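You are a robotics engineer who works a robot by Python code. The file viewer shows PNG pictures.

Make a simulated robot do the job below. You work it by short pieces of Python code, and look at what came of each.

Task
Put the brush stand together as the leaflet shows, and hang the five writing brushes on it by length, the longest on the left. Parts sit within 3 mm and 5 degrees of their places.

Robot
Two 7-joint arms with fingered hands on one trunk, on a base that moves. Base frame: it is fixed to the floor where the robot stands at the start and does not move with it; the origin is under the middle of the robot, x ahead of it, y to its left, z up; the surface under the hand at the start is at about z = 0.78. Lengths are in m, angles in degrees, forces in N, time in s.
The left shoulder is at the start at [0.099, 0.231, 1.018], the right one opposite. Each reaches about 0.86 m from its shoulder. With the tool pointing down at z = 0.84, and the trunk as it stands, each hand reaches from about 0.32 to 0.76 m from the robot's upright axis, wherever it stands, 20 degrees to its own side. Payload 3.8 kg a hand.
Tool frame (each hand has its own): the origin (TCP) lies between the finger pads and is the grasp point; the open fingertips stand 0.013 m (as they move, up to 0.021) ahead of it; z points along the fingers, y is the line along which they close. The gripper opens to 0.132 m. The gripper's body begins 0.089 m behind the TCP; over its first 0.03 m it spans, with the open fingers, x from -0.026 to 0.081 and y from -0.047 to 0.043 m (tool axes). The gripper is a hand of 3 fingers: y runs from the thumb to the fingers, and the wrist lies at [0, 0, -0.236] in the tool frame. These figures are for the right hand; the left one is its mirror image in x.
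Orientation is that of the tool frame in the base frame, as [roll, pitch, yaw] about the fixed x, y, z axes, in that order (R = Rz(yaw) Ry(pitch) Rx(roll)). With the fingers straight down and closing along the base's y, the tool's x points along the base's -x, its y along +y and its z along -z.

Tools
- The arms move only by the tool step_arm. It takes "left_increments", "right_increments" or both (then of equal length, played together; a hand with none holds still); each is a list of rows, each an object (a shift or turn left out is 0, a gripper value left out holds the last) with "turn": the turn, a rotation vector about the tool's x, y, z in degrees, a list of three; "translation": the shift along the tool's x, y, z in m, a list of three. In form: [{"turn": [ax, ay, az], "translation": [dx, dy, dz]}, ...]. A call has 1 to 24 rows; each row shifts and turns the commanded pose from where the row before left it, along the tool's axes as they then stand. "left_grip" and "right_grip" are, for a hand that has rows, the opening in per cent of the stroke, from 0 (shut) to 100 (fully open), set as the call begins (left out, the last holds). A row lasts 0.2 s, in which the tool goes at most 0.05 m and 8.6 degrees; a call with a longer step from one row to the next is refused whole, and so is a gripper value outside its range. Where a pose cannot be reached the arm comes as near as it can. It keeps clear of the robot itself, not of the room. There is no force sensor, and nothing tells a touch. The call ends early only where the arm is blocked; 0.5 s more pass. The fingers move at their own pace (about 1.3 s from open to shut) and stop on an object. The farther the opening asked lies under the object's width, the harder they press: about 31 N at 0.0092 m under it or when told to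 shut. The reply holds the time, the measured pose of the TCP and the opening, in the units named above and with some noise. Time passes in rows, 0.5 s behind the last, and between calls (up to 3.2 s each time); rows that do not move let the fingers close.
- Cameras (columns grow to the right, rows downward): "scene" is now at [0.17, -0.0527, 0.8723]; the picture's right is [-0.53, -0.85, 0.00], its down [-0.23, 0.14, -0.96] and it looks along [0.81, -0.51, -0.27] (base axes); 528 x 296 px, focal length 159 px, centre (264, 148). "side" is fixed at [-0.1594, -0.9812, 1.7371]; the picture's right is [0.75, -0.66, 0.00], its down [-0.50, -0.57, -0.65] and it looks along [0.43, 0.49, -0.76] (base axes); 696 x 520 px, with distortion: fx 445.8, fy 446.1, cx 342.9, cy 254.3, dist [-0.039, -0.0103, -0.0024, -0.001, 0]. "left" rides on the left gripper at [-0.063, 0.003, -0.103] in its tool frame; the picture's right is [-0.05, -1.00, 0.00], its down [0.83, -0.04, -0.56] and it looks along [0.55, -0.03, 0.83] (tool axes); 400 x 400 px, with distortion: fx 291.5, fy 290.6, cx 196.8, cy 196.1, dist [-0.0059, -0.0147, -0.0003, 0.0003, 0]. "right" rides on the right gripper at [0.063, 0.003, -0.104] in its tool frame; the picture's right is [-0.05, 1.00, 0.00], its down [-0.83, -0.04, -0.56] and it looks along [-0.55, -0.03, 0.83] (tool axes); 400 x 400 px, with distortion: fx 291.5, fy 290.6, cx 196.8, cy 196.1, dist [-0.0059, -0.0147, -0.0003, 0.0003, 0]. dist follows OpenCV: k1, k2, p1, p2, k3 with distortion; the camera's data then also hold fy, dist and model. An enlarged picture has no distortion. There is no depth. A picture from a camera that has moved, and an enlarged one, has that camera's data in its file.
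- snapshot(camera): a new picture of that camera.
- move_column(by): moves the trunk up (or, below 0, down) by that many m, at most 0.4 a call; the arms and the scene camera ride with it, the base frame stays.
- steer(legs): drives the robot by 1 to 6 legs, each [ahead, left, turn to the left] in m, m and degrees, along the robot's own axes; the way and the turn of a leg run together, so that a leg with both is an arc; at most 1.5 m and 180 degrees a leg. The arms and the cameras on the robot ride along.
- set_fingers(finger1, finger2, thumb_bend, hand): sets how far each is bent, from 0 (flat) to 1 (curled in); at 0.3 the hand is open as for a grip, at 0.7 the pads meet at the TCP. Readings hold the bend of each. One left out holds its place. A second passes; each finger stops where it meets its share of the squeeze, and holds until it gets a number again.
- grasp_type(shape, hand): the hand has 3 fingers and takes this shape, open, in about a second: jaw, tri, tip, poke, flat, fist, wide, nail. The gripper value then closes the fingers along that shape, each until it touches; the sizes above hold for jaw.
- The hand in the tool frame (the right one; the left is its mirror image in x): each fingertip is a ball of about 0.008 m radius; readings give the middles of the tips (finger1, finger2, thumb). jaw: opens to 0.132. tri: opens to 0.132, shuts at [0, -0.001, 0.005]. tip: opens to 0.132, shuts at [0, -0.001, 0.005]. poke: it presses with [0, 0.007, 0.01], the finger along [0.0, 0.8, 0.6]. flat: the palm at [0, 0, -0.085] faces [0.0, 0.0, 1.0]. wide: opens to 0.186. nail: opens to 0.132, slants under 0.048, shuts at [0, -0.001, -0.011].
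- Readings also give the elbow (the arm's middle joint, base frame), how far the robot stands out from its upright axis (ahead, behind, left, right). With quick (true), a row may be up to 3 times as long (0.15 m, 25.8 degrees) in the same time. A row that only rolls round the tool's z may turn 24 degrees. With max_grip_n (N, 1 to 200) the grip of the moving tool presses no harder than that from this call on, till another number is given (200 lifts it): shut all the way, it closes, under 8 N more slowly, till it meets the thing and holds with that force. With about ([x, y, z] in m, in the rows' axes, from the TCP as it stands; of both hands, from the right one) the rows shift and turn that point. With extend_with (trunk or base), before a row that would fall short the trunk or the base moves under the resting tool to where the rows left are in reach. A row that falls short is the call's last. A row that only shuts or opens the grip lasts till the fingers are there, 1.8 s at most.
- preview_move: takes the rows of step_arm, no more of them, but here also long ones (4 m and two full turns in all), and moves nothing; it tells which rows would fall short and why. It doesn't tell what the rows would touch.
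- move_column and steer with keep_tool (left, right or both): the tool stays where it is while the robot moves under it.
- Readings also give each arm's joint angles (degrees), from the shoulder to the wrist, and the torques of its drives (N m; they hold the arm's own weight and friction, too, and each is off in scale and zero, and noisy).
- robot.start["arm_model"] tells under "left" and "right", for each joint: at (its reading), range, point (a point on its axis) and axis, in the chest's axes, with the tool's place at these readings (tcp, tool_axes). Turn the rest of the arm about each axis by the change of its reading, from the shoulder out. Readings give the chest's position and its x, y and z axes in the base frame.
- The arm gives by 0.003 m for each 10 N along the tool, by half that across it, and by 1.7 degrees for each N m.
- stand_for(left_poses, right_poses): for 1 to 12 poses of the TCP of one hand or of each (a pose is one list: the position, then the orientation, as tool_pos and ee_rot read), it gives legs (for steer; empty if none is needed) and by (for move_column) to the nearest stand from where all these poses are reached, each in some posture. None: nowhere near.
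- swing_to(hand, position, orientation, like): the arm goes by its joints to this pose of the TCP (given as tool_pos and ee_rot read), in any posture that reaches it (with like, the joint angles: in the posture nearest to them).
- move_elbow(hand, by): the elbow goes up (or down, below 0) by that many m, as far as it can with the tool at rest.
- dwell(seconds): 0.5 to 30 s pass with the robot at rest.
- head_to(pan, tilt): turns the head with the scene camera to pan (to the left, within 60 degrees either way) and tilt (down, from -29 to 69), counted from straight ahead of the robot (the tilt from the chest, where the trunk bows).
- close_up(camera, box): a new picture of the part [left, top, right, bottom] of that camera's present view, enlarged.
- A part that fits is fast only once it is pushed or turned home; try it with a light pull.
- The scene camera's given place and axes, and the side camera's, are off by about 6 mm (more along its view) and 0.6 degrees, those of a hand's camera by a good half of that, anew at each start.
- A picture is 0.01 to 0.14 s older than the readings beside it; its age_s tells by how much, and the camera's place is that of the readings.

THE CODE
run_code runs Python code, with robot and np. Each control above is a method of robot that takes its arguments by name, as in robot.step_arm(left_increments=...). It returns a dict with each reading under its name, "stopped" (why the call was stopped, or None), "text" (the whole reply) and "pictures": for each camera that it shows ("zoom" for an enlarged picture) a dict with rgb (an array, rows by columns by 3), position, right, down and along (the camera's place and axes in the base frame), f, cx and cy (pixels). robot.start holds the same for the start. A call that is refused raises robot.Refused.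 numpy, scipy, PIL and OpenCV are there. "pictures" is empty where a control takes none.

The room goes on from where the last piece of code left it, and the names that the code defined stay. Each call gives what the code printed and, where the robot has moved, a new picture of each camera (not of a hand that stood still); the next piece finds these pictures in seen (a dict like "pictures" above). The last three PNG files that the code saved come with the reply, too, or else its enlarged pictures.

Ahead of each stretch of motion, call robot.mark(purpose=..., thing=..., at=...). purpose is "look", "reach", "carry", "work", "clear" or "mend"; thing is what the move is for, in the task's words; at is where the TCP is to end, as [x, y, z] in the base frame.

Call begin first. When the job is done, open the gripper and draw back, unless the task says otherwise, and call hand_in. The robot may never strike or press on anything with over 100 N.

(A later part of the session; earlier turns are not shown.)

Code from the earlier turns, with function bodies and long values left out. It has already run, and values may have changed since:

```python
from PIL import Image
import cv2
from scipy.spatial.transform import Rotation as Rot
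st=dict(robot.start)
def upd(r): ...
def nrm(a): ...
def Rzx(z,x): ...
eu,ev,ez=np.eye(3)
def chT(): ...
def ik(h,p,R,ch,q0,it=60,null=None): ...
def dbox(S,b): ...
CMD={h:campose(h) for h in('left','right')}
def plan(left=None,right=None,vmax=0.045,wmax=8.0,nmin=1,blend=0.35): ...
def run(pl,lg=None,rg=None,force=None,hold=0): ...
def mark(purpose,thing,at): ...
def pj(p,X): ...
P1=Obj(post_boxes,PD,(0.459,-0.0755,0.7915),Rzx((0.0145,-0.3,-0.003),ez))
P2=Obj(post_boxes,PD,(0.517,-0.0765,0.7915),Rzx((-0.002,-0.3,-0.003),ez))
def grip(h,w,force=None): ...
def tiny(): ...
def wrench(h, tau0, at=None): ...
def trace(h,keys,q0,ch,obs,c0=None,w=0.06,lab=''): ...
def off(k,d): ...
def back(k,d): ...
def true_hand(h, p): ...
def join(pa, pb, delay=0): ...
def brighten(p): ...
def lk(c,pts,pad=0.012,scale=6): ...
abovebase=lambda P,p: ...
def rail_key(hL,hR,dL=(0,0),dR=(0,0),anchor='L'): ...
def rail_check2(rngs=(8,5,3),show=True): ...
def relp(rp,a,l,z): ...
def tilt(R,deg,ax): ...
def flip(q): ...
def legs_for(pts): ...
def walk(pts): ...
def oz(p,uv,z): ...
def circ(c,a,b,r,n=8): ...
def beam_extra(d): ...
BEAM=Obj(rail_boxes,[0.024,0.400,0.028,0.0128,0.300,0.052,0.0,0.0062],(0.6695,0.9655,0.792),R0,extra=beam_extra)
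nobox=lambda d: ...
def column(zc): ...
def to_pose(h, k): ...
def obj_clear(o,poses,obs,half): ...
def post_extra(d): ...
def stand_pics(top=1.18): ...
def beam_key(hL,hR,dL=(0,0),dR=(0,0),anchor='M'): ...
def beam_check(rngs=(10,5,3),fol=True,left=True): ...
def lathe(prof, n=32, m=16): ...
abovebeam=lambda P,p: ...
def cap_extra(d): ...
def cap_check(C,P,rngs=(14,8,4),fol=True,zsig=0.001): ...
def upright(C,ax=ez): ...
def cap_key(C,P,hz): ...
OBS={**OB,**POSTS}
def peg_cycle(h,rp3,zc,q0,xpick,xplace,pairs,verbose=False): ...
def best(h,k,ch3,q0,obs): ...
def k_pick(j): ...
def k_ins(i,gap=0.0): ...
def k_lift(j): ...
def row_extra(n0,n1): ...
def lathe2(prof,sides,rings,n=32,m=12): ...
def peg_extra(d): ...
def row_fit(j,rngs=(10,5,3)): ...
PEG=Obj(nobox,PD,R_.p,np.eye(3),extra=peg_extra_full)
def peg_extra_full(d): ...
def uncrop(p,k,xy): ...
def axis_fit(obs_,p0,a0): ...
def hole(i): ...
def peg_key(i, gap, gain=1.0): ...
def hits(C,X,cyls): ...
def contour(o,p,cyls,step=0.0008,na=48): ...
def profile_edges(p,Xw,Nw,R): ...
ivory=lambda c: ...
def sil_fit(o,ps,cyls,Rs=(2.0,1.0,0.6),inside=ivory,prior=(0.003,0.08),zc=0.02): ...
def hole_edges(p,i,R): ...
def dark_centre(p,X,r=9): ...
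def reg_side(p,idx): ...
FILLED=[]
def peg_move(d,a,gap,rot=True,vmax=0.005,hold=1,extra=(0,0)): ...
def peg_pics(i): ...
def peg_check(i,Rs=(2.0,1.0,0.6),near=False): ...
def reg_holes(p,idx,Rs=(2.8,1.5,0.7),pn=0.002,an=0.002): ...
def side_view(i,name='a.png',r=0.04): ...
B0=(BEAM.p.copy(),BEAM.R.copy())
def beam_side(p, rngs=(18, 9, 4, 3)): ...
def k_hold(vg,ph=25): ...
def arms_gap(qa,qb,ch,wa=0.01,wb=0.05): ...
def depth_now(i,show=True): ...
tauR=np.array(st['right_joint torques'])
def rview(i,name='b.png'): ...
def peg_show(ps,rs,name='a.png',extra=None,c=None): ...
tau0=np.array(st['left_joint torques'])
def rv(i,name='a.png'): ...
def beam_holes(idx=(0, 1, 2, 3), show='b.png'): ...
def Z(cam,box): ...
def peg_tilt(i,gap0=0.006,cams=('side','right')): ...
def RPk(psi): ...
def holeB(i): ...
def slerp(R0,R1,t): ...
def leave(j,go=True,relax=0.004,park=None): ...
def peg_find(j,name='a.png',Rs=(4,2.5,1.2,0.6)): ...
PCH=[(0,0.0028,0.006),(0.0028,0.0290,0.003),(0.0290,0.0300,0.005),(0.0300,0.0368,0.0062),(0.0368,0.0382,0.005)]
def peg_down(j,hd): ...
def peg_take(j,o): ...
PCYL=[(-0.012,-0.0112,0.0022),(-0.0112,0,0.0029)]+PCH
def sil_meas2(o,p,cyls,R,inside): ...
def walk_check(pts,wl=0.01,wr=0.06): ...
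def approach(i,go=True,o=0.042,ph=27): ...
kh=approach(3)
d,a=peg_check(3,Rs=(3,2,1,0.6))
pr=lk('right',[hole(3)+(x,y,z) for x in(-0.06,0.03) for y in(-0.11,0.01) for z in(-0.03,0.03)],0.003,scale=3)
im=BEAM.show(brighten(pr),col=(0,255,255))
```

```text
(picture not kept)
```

```python
def peg_target(d,gap,rot=True,extra=(0,0)):
    c=CMD['left']; tip=PEG.p-0.012*PEG.R[:,2]; dR=Rot.from_rotvec(np.cross(-PEG.R[:,2],BEAM.R[:,0])).as_matrix() if rot else np.eye(3)
    tgt=tip+BEAM.R@np.array([-gap-d[0],-d[1]+extra[0],-d[2]+extra[1]]); return (tgt+dR@(c[0]-tip),dR@c[1])
def close_in(i,d,kh,dz=0.0):
    global tau0,tauR
    k=peg_target(d,0.003); kh=off(kh,(0,0,dz)); mark('reach','top beam',kh[0])
    run(plan(left=[off(k,(-0.004,0,0)),k],right=kh,vmax=0.016))
    grip('right',0.0,force=200); tau0=np.array(st['left_joint torques']); tauR=np.array(st['right_joint torques'])
    beam_holes([j for j in range(5) if j not in FILLED and j!=i] or [i],show=None) if i>1 else None
    return peg_check(i,near=True)
d,a=close_in(3,d,kh); tiny()
```

```text
left at [ 0.3089 -0.3569  1.1101] err [ 2.3  0.1 -0.1] [-0.17 -0.08  0.09] w 0.0065 q [ 142   34  -83  104   26 -100  -82] elb [ 0.09  -0.064  1.152]
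right at [ 0.3681 -0.399   1.1028] err [ 2.   1.2 -0.7] [ 0.21 -0.23 -0.2 ] w 0.0603 q [  98   74  -45  117   24  -42 -112] elb [ 0.017 -0.76   1.025]
right at [ 0.3681 -0.3987  1.103 ] err [ 1.9  1.5 -0.5] [ 0.21 -0.24 -0.19] w 0.0275 q [  98   74  -45  117   24  -42 -112] elb [ 0.017 -0.76   1.025]
   tips [[0.0132, 0.0189, 0.0045], [-0.0118, 0.0191, 0.0053], [-0.0007, -0.0216, 0.0026]]
beam back -0.5 mm, yaw -0.5, score 146
  hand cam [36] dr -0.39 [-0.7  1.3 -1.8] [ 0.01  0.05 -0.12]
  fit [(71, 0.05), (101, 0.15)] moved [ 0.4 -0.3 -0.1] [ 0.  -0.  -0.1]
tip - hole [ 0.2 -0.5 -1.2] axis (v,z) deg [0.5 0.3] rel [ 2.3  2.8 37.8]
at 347 s; pictures: scene, right, left, side, a.png, z.png
```

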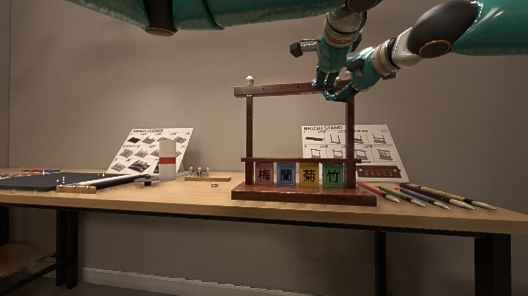

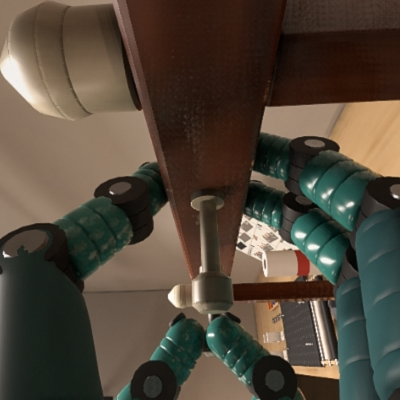

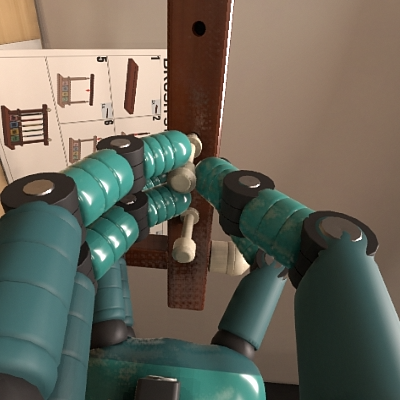

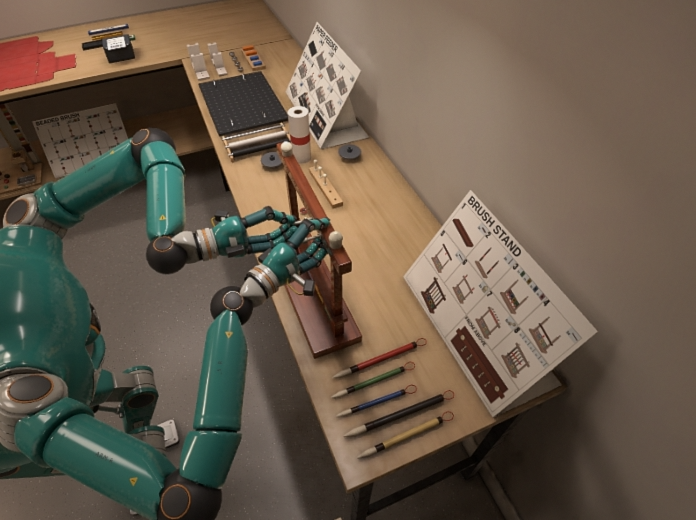

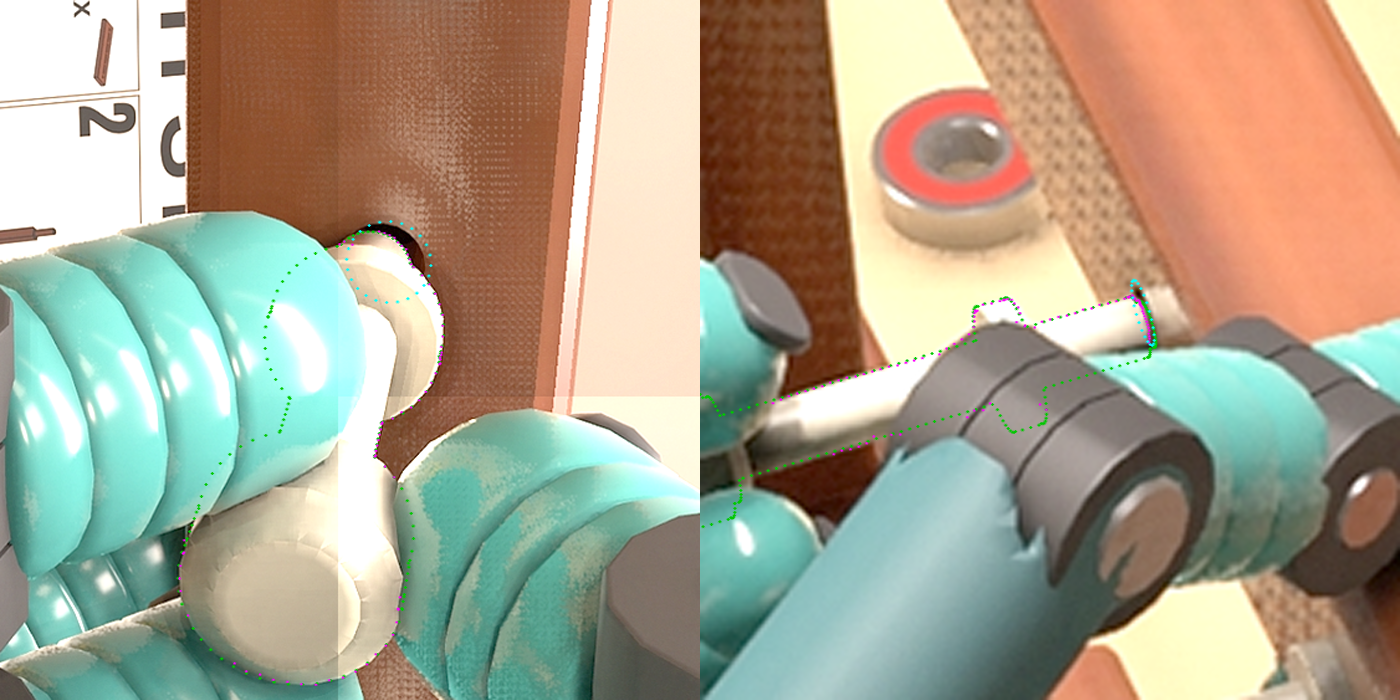

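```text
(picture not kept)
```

```python
k=off(CMD['left'],(-0.0003,0.0008,0.0013)); mark('carry','peg',k[0])
run(plan(left=k,vmax=0.002),hold=1); d,a=peg_check(3,near=True); print(wrench('left',tau0)); tiny()
```

```text
left at [ 0.3087 -0.3567  1.1102] err [ 2.5 -0.5 -1.3] [-0.17 -0.09  0.09] w 0.0065 q [ 142   34  -83  104   26 -100  -82] elb [ 0.09  -0.064  1.152]
  hand cam [36] dr -0.38 [-0.7  1.3 -1.8] [ 0.01  0.05 -0.12]
  fit [(71, 0.03), (96, 0.09)] moved [ 0.3 -0.1  0. ] [ 0.  -0.1 -0. ]
tip - hole [ 0.5 -0.6 -1.2] axis (v,z) deg [0.6 0.4] rel [ 2.4  2.8 38.1]
(array([-0.1, -0.6,  0.3]), array([0.02, 0.04, 0.11]))
at 348 s; pictures: scene, side, a.png, z.png
```

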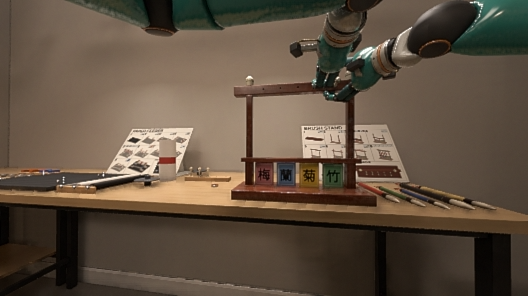

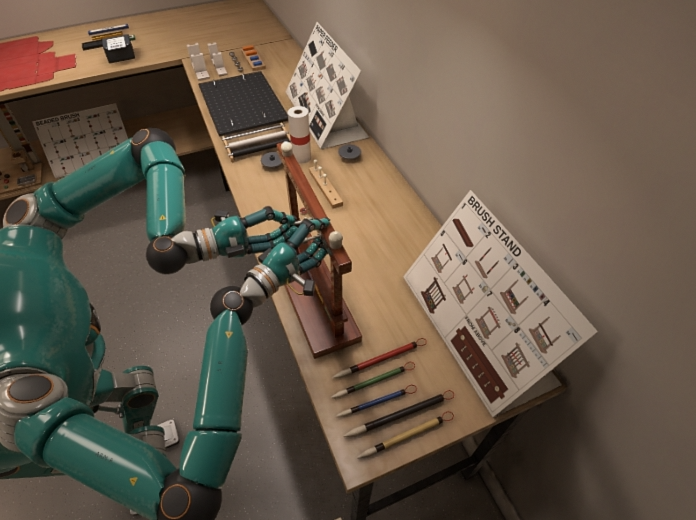

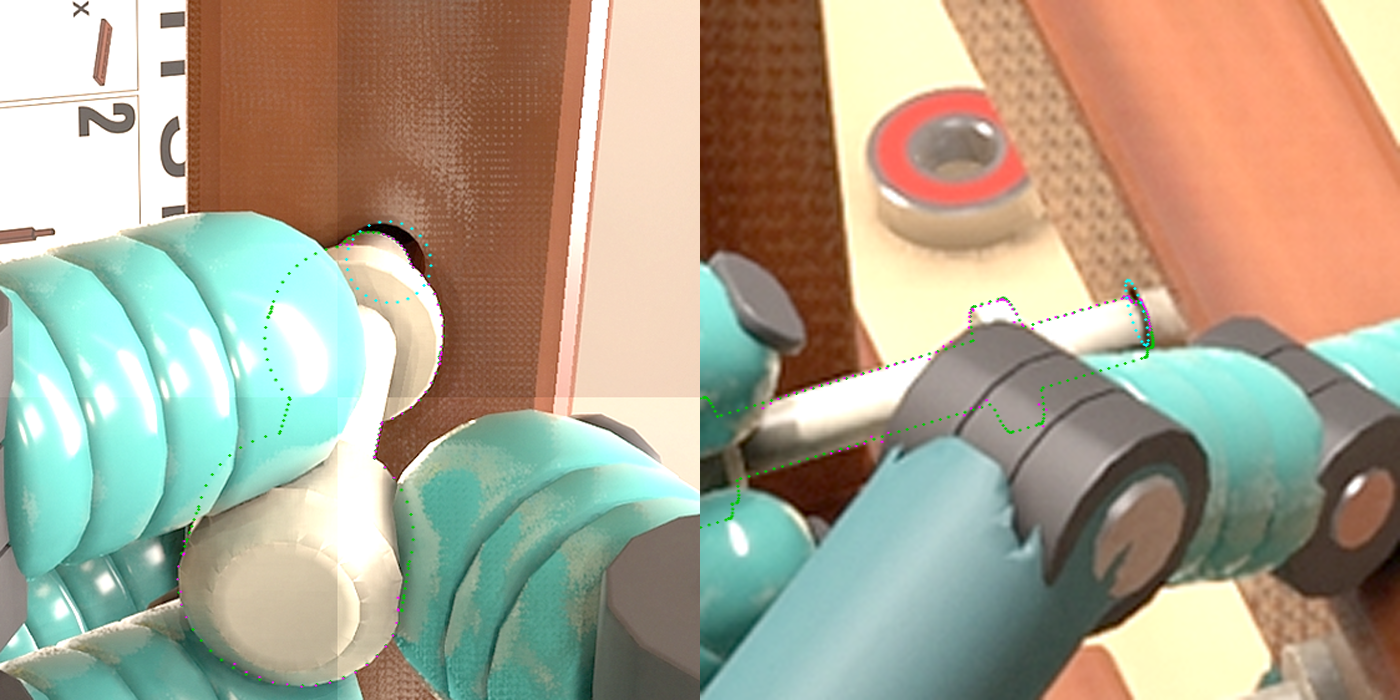

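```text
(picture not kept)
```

```python
k=off(CMD['left'],(0.0025,0.0002,0.0012)); mark('carry','peg',k[0])
run(plan(left=k,vmax=0.003),hold=1); d,a=peg_check(3,near=True); print(wrench('left',tau0)); tiny()
```

```text
left at [ 0.3098 -0.3565  1.1125] err [ 1.1 -0.4 -0.2] [-0.26  0.06  0.16] w 0.0064 q [ 142   34  -83  104   27 -100  -82] elb [ 0.092 -0.07   1.154]
  hand cam [36] dr -0.44 [-0.8  1.5 -2.1] [ 0.01  0.05 -0.13]
  fit [(74, 0.06), (80, 0.09)] moved [ 0.3 -0.5 -0.8] [0.  0.3 1.4]
tip - hole [ 1.8 -0.7 -0.4] axis (v,z) deg [ 0.4 -1.2] rel [ 3.   3.6 38.4]
(array([-0.6, -0.2, -1.1]), array([ 0.02, -0.28,  0.11]))
at 348 s; pictures: scene, side, a.png, z.png
```

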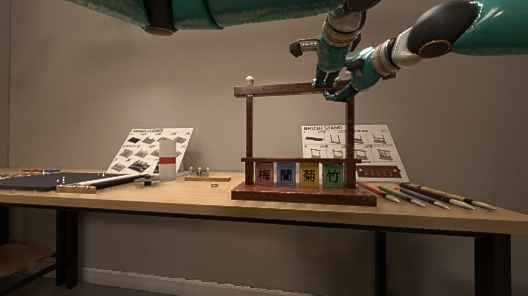

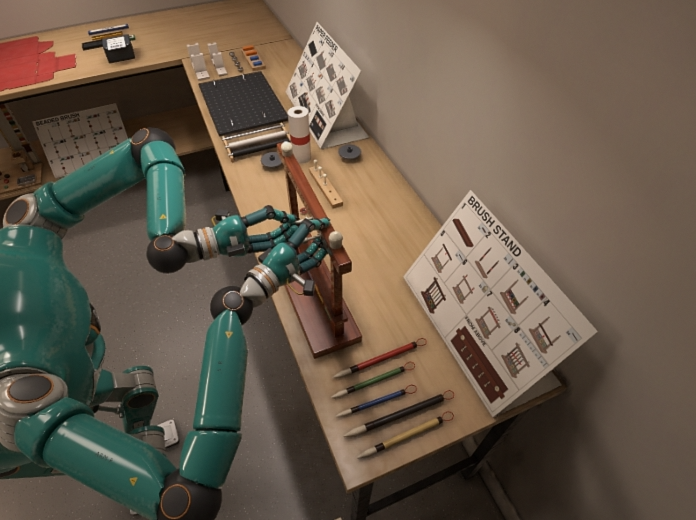

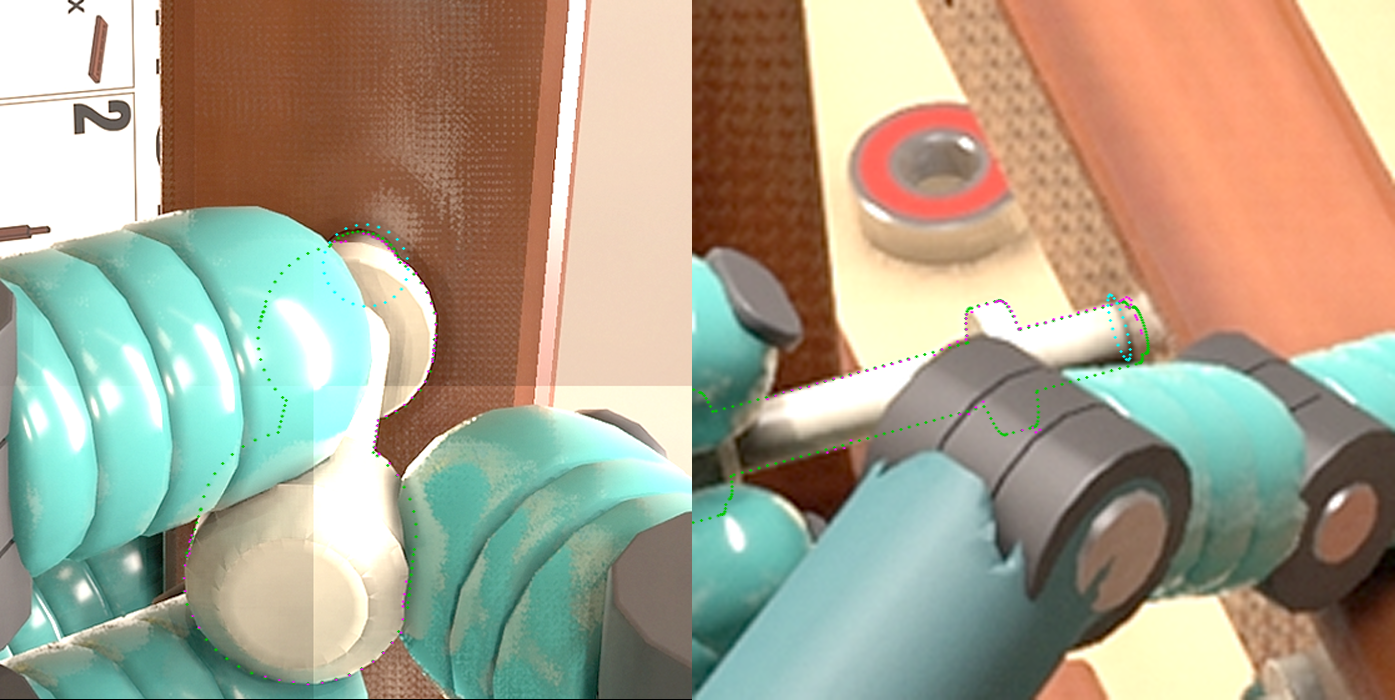

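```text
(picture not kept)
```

```python
k=off(CMD['left'],(0.008,0.0,-0.0005)); mark('work','peg',k[0])
run(plan(left=k,vmax=0.003),hold=1); print(wrench('left',tau0),wrench('right',tauR),st['left_fingertips'])
def peg_state(i,name='a.png',guess=True):
    # peg against the beam, from the left hand's camera (free hole to the left) and the side camera
    if i>1: beam_holes([j for j in range(5) if j not in FILLED and j!=i],show=None)
    box=[hole(i)+(x,y,z) for x in(-.05,.004) for y in(-.012,.012) for z in(-0.014,0.014)]
    pa=lk('left',box+[hole(i)+(0,0.062,z) for z in(-0.018,0.018)],0.003); pb=lk('side',box,0.015)
    if i>0: reg_holes(pa,[i-1])
    if guess: tr=true_hand('left',pa); PEG.p=tr[0]+tr[1]@PEG.rel[0]; PEG.R=tr[1]@PEG.rel[1]
    g=(hole(i)-PEG.p)@BEAM.R[:,0]; cy=[(-min(max(g-0.001,0.0005),0.011),0,0.0029)]+PCH
    sil_fit(PEG,[pa,pb],cy,Rs=(2.5,1.5,0.8,0.6)); peg_show([pa,pb],(0.026,0.036),name)
    tr=true_hand('left',pa); hd=PEG.p+PEG.R[:,2]*0.0382
    print('collar-hole',((PEG.p-hole(i))@BEAM.R*1000).round(1),'tilt (v,z)',np.degrees(PEG.R[:,2]@BEAM.R)[1:].round(1),'head end in hand',((hd-tr[0])@tr[1]*1000).round(1))
    return (hd-tr[0])@tr[1]
hdh=peg_state(3); tiny()
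```

```text
left at [ 0.3174 -0.3572  1.1108] err [ 0.7 -1.2 -1.4] [-0.12  0.    0.08] w 0.006 q [141  34 -83 103  26 -98 -82] elb [ 0.094 -0.064  1.154]
(array([-4.2,  0.3,  0.1]), array([-0.01,  0.04, -0.02])) (array([ 3.5, -0.5,  1.4]), array([-0.13,  0.16,  0.06])) [[-0.0121, 0.0091, 0.0046], [0.0125, 0.0093, 0.0052], [-0.0003, -0.0074, 0.0039]]
beam back 4.5 mm, yaw -2.4, score 150
  hand cam [36] dr -0.40 [-0.6  3.  -0.5] [ 0.02  0.06 -0.12]
  fit [(67, 0.05), (73, 0.1)] moved [ 0.5 -0.7  0.3] [-0.  -0.1 -0.7]
collar-hole [-5.2 -1.3 -0.7] tilt (v,z) [-2.2 -0.5] head end in hand [2.6 6.  0.7]
at 350 s; pictures: scene, left, side, a.png, z.png
```

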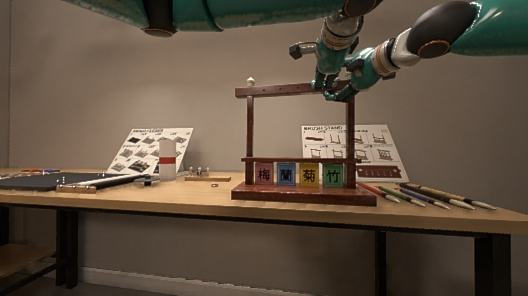

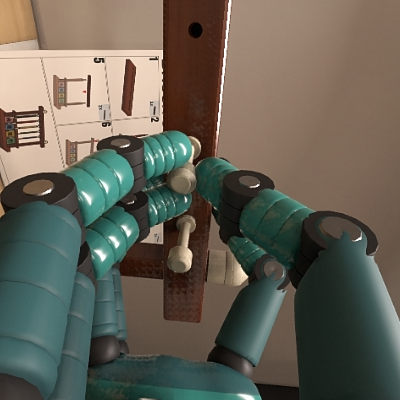

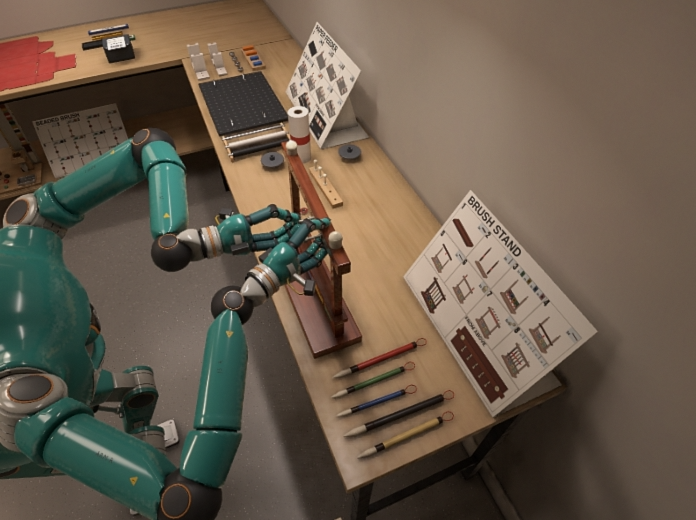

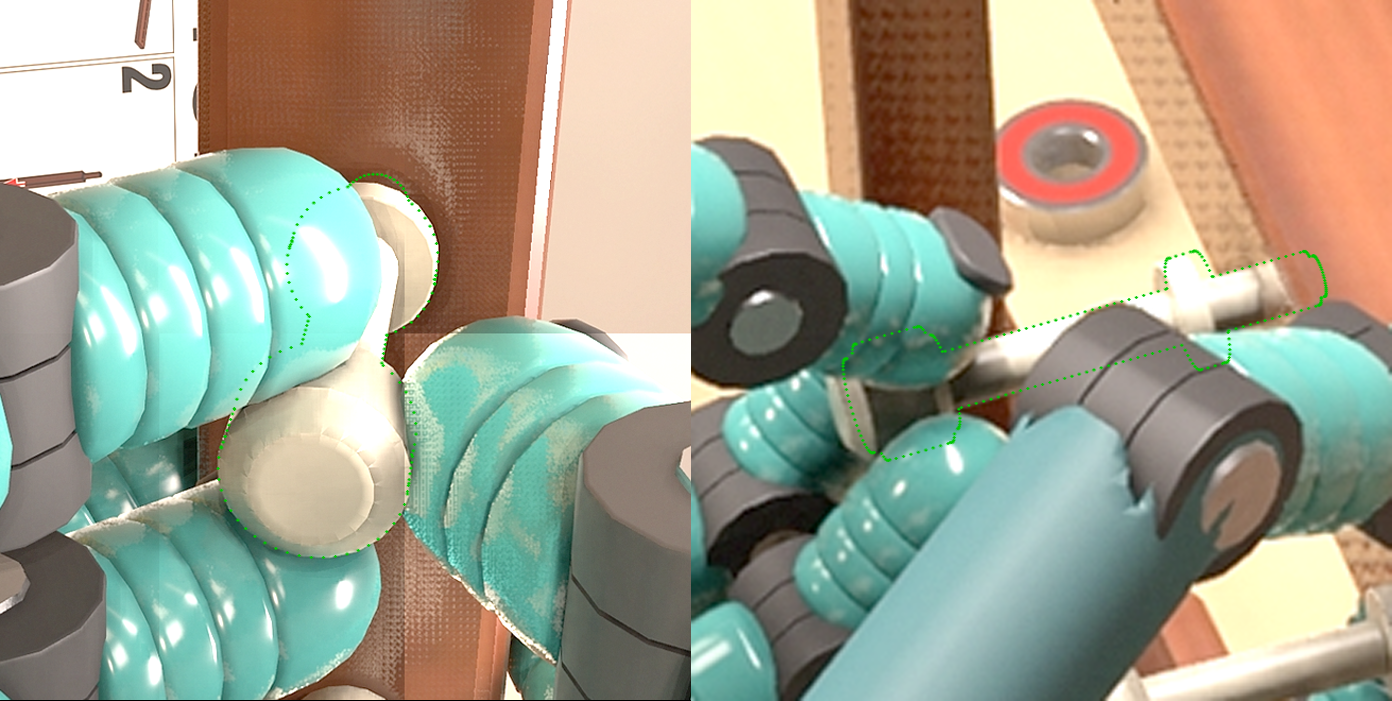

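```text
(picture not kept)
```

```python
def regroup(i,hdh):
    c=CMD['left']; k1=off(c,(-0.021,0,0)); k2=off(c,(-0.021,0.0005,-hdh[1]-0.0015)); mark('reach','peg',k2[0])
    grip('left',0.020,force=30); run(plan(left=k1,vmax=0.016)); run(plan(left=k2,vmax=0.01),lg=0.0,hold=1); print(st['left_fingertips'])
    global tau0; tau0=np.array(st['left_joint torques'])
    if i>1: beam_holes([j for j in range(5) if j not in FILLED and j!=i],show=None)
    else: BEAM.p,BEAM.R=B0[0].copy(),B0[1].copy()
    PEG.p=hole(i)-BEAM.R[:,0]*0.0058; PEG.R=Rzx(nrm(-BEAM.R[:,0]+(0,0,-0.025)),ev); return peg_state(i,guess=False)
hdh=regroup(3,hdh); rv(3,'b.png'); tiny()
```

```text
left at [ 0.3187 -0.3553  1.1107] err [ 2.   0.7 -1.5] [-0.14 -0.06  0.21] w 0.0199 q [141  34 -83 102  26 -98 -83] elb [ 0.094 -0.064  1.154]
   tips [[-0.0121, 0.0185, 0.0052], [0.0118, 0.0195, 0.0049], [-0.0001, -0.0197, 0.0045]]
left at [ 0.3    -0.3553  1.1106] err [ 4.3  0.7 -1.6] [-0.2  -0.03  0.15] w 0.0201 q [ 142   34  -82  106   27 -102  -82] elb [ 0.092 -0.065  1.154]
left at [ 0.2992 -0.3554  1.1032] err [ 3.4  0.1 -1.5] [-0.21 -0.08  0.17] w 0.0 q [ 141   34  -84  106   26 -102  -80] elb [ 0.094 -0.068  1.154]
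[[-0.0114, 0.0082, 0.0055], [0.0119, 0.0072, 0.0062], [-0.0002, -0.008, 0.0051]]
beam back -0.5 mm, yaw -0.5, score 148
beam back -0.5 mm, yaw -0.5, score 148
  hand cam [36] dr -0.24 [-0.7  1.5 -1.2] [ 0.01  0.06 -0.13]
  fit [(54, 0.04), (135, 0.15)] moved [ 0.3 -0.8 -0.7] [ 0.1 -0.4 -2. ]
collar-hole [-5.5 -0.8 -0.7] tilt (v,z) [-0.4 -3.4] head end in hand [ 3.6 -0.1 15.1]
at 352 s; pictures: scene, left, side, a.png, b.png, z.png
```

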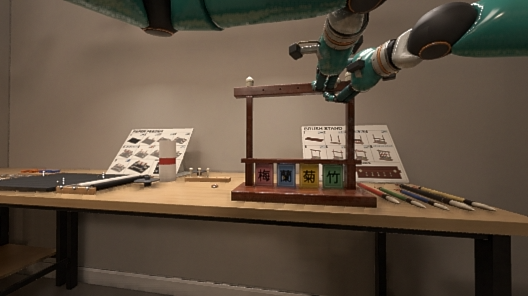

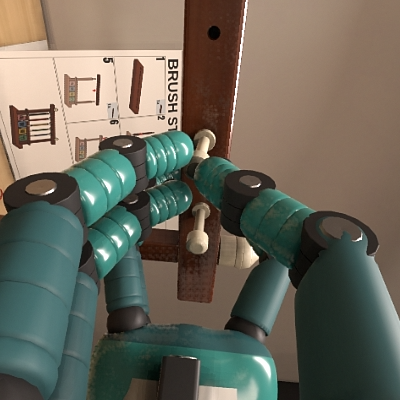

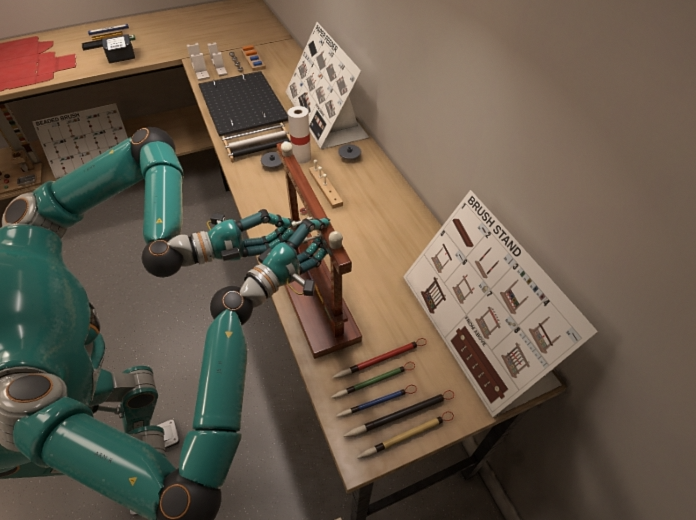

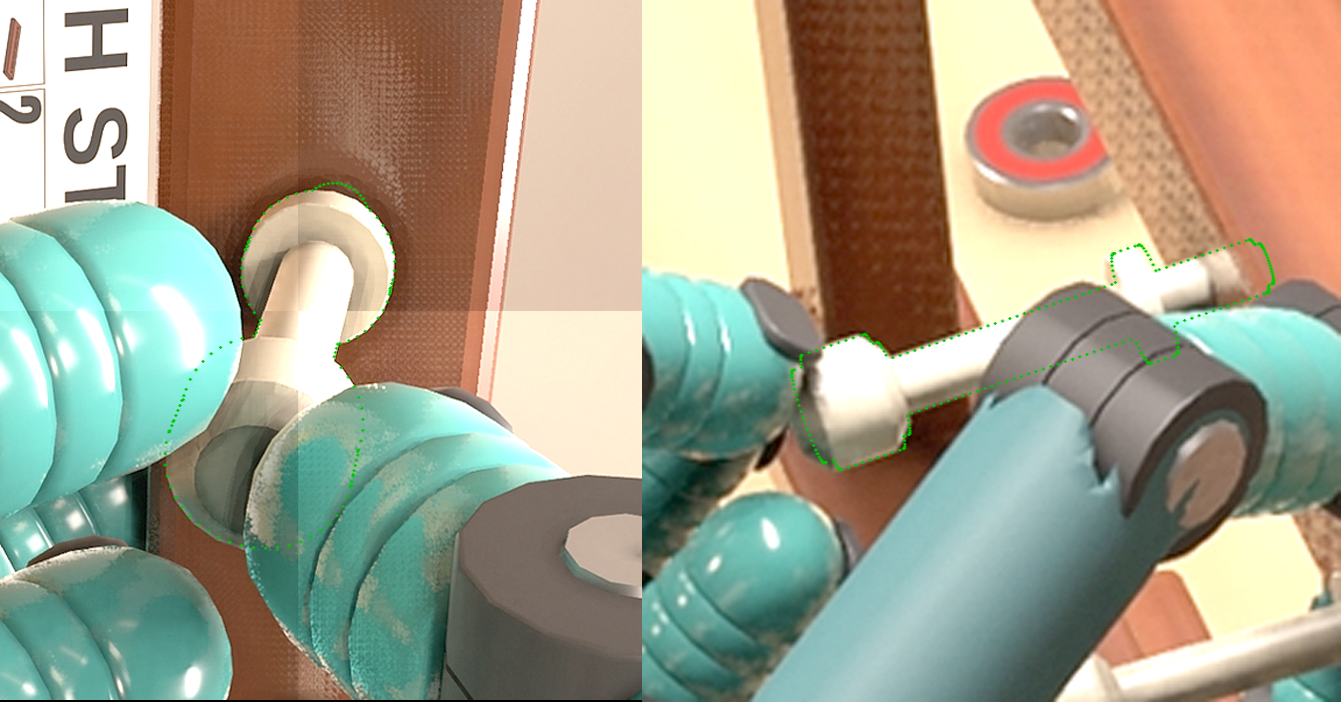

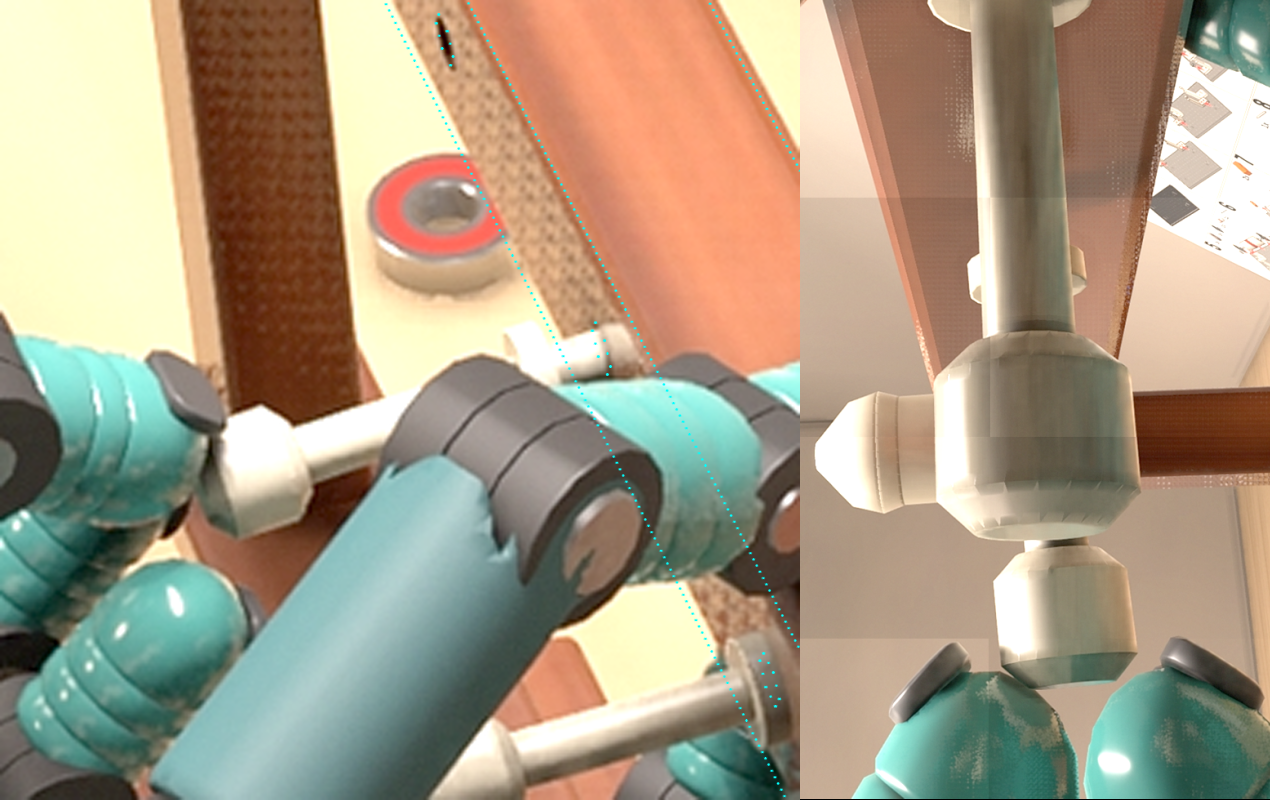

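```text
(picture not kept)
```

```python
r=robot.snapshot(camera='left'); print(r['text'][:1500]); print([k for k in r])
rv(3,'b.png')
```

```text
taken
['stopped', 'text', 'taken', 'pictures']
at 352 s; pictures: b.png
```

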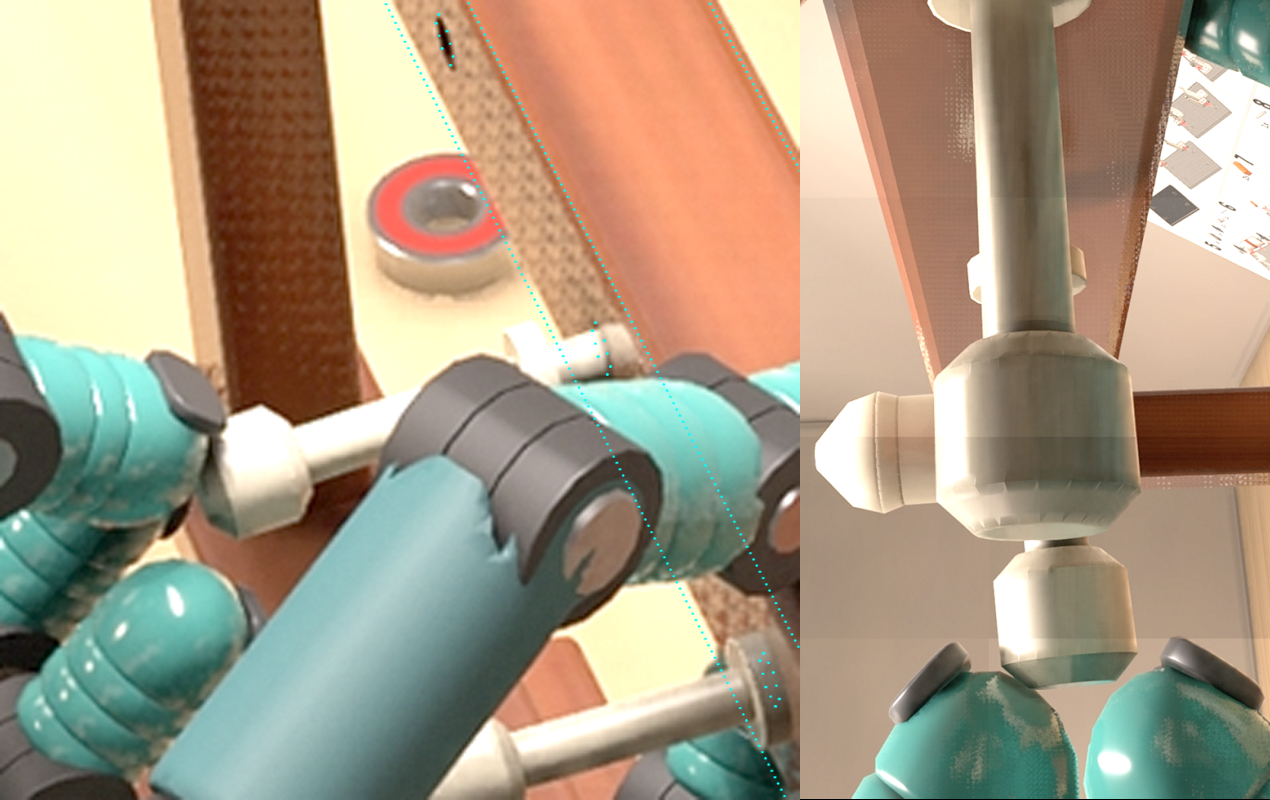

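```python
k=off(CMD['left'],(-0.005,0,0.001)); mark('reach','peg',k[0])
run(plan(left=k,vmax=0.005),lg=0.0,hold=2); print(st['left_fingertips']); tau0=np.array(st['left_joint torques'])
hdh=peg_state(3,guess=False); rv(3,'b.png'); tiny()
```

```text
left at [ 0.2943 -0.355   1.1039] err [ 3.6  0.5 -1.9] [-0.13 -0.09  0.19] w 0.0 q [ 142   34  -83  107   27 -102  -80] elb [ 0.093 -0.07   1.155]
[[-0.0126, 0.0027, 0.0042], [0.0119, 0.0027, 0.0038], [-0.0003, -0.0039, 0.0032]]
beam back -0.5 mm, yaw -0.5, score 148
  hand cam [36] dr -0.29 [-0.7  1.1 -0.1] [ 0.    0.07 -0.12]
  fit [(28, 0.05), (147, 0.15)] moved [-0.1  0.3 -0.2] [ 0.   0.4 -0.2]
collar-hole [-5.7 -0.5 -0.9] tilt (v,z) [-0.  -3.6] head end in hand [ 3.2  1.7 20.1]
at 360 s; pictures: scene, left, side, a.png, b.png, z.png
```

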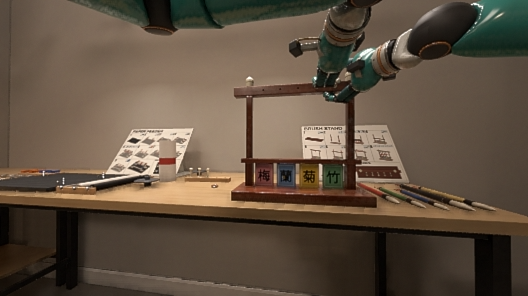

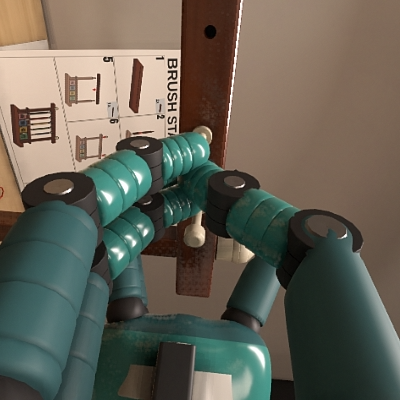

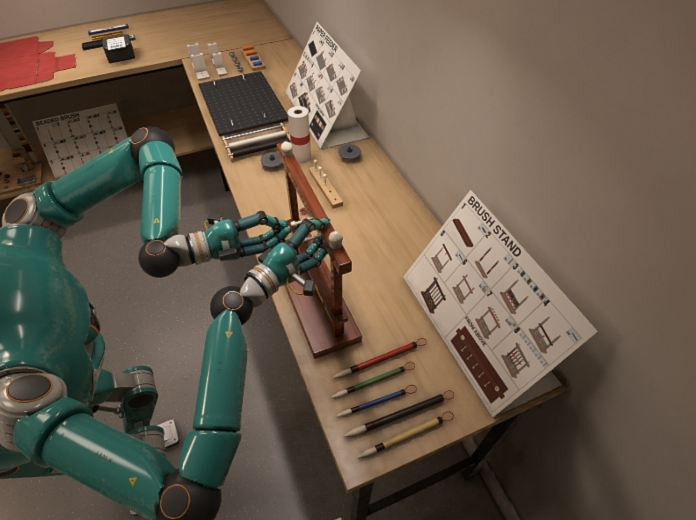

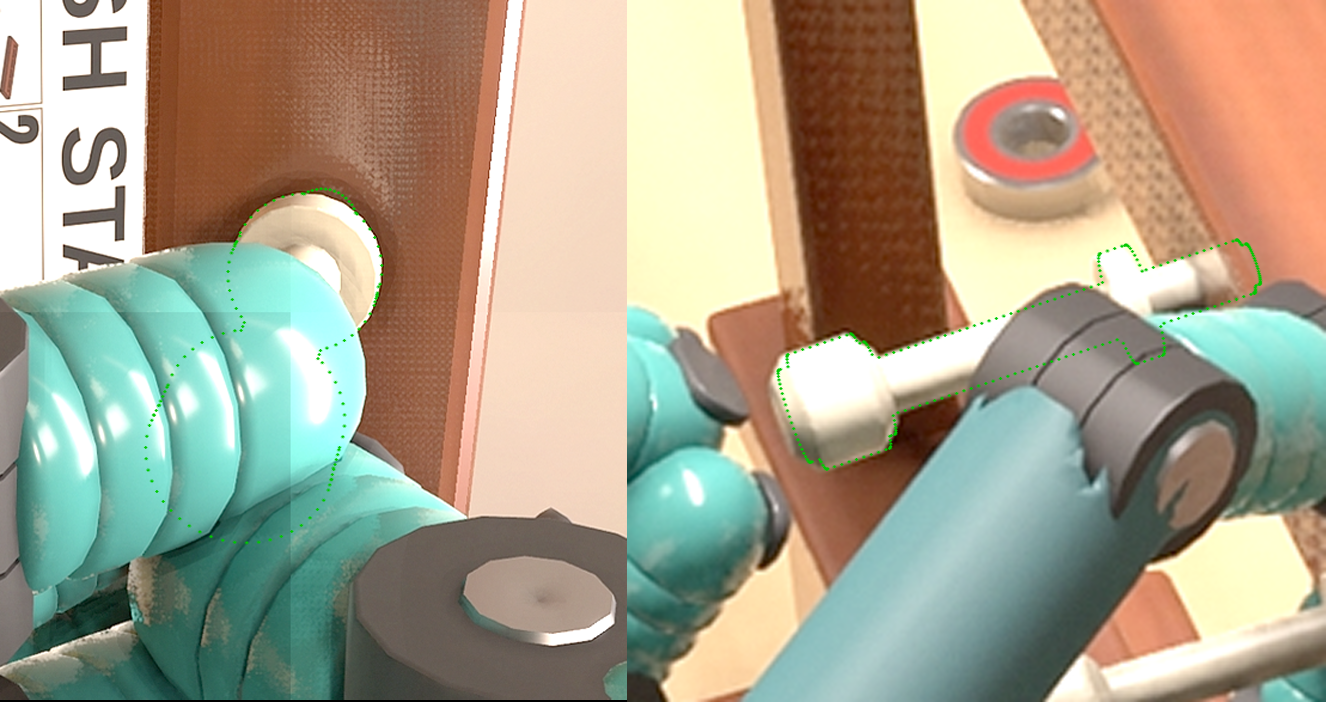

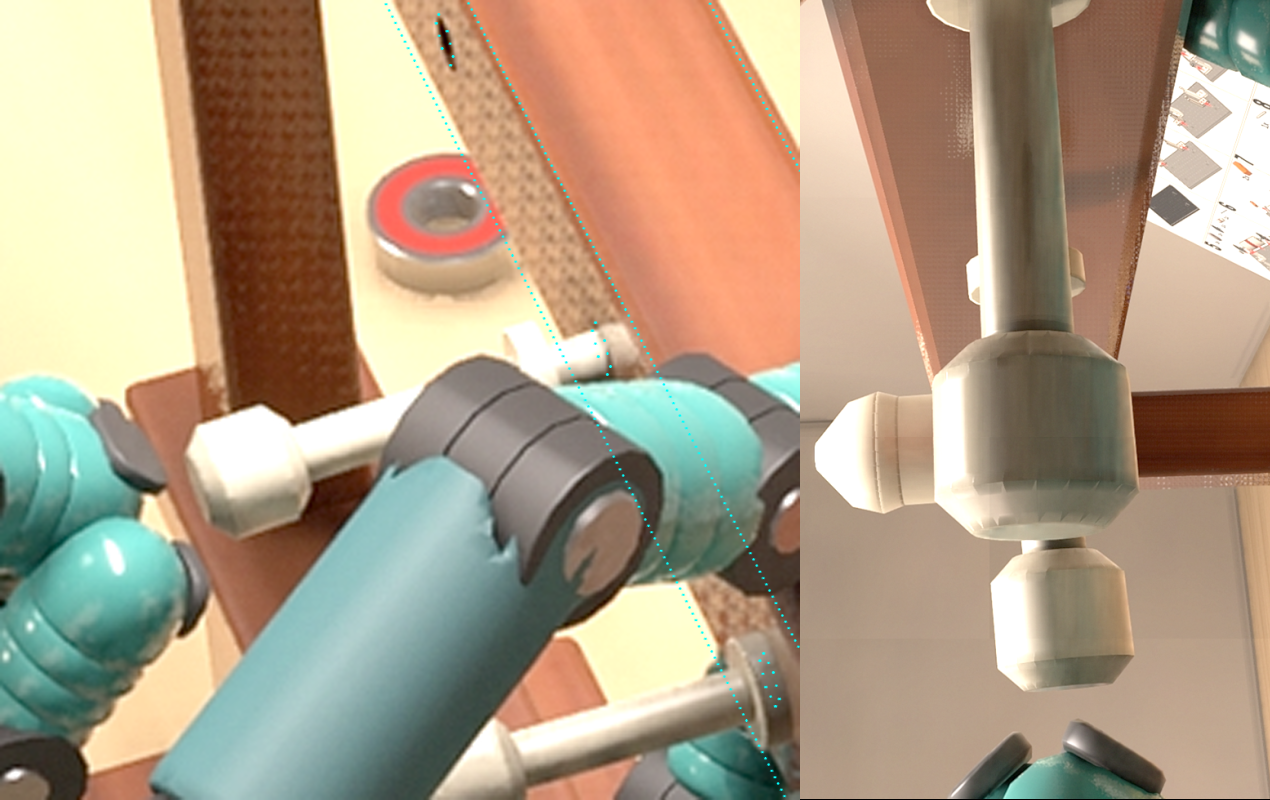

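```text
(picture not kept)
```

```python
upd(robot.dwell(seconds=0.5)); print(st['left_fingertips'],st['left_bend']); rv(3,'b.png'); tiny()
```

```text
[[-0.0127, 0.0023, 0.0045], [0.0117, 0.0016, 0.0052], [-0.0001, -0.0014, 0.0023]] [0.72, 0.72, 0.7]
at 364 s; pictures: scene, side, b.png, z.png
```

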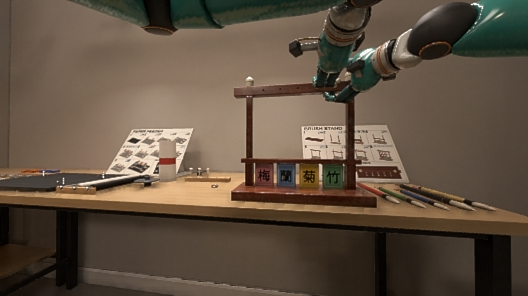

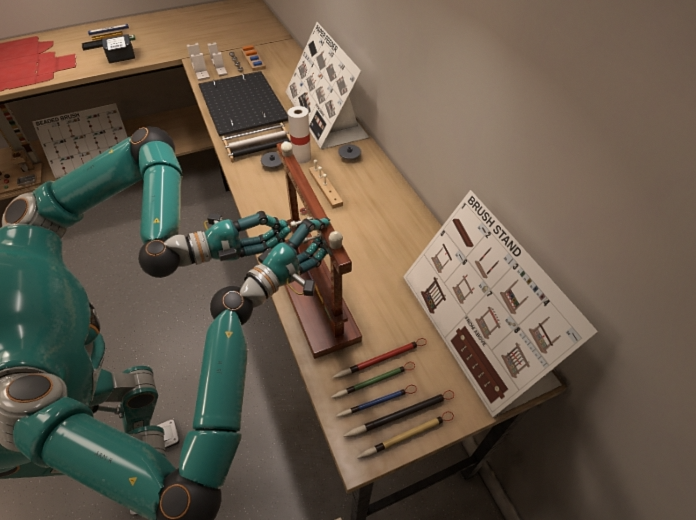

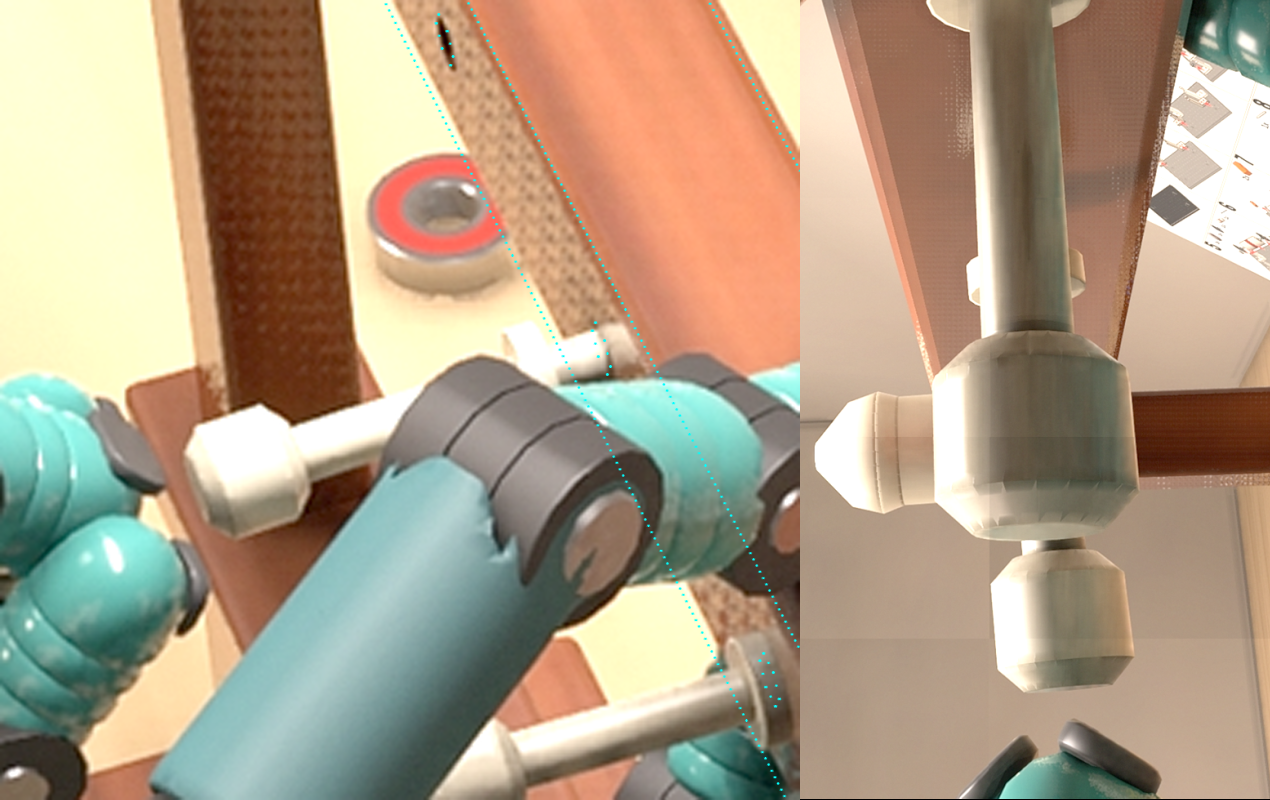

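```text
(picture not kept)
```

```python
c=CMD['left']; k1=off(c,(0.006,0,-0.003)); k2=off(c,(0.0115,0,-0.003)); k3=off(c,(0.017,0.0015,0.001)); mark('work','peg',k3[0])
run(plan(left=[k1,k2,k3],vmax=0.004,blend=0.2),hold=1); print(wrench('left',tau0),wrench('right',tauR),st['left_fingertips'])
def peg_tilt2(i,gap0,name='a.png'):
    # tilt of the peg from the side and right cameras, its tip taken to be in the hole
    if i>1: beam_holes([j for j in range(5) if j!=i and j not in FILLED],show=None)
    box=[hole(i)+(x,y,z) for x in(-.052,.004) for y in(-.012,.012) for z in(-0.014,0.014)]
    pb=lk('side',box,0.015); pc=lk('right',box,0.002); pa=lk('left',box+[hole(i)+(0,0.062,z) for z in(-0.018,0.018)],0.003)
    if i>0: reg_holes(pa,[i-1])
    PEG.p=hole(i)-BEAM.R[:,0]*gap0; PEG.R=Rzx(-BEAM.R[:,0],BEAM.R[:,1])
    sil_fit(PEG,[pb],PCH,Rs=(4,3,2,1,0.6),prior=(np.array([0.003,0.0007,0.0007]),0.03)); peg_show([pb,pc,pa],(0.036,0.036,0.026),name)
    print('collar-hole',((PEG.p-hole(i))@BEAM.R*1000).round(1),'tilt (v,z)',np.degrees(PEG.R[:,2]@BEAM.R)[1:].round(1))
peg_tilt2(3,0.0057); tiny()
```

```text
left at [ 0.3062 -0.3552  1.1046] err [-1.5 -1.1 -2.2] [-0.02 -0.04 -0.12] w 0.0 q [ 141   34  -84  105   26 -100  -81] elb [ 0.091 -0.063  1.153]
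(array([-9.7,  0.1, -0.2]), array([-0.03, -0.07, -0.14])) (array([10.1,  1.3,  1.8]), array([-0.14,  0.26,  0.02])) [[-0.0127, 0.0023, 0.0045], [0.0121, 0.0032, 0.0034], [0.0007, 0.0, 0.0012]]
beam back 6.8 mm, yaw -2.7, score 148
  hand cam [36] dr -0.18 [-0.7  2.1  0.7] [ 0.01  0.07 -0.12]
  fit [(137, 0.11)] moved [ 1.5 -1.5 -2. ] [-0.1 -3.2 -1.6]
collar-hole [-4.1 -1.4 -2. ] tilt (v,z) [-3.2 -1.6]
at 366 s; pictures: scene, left, side, a.png, z.png
```

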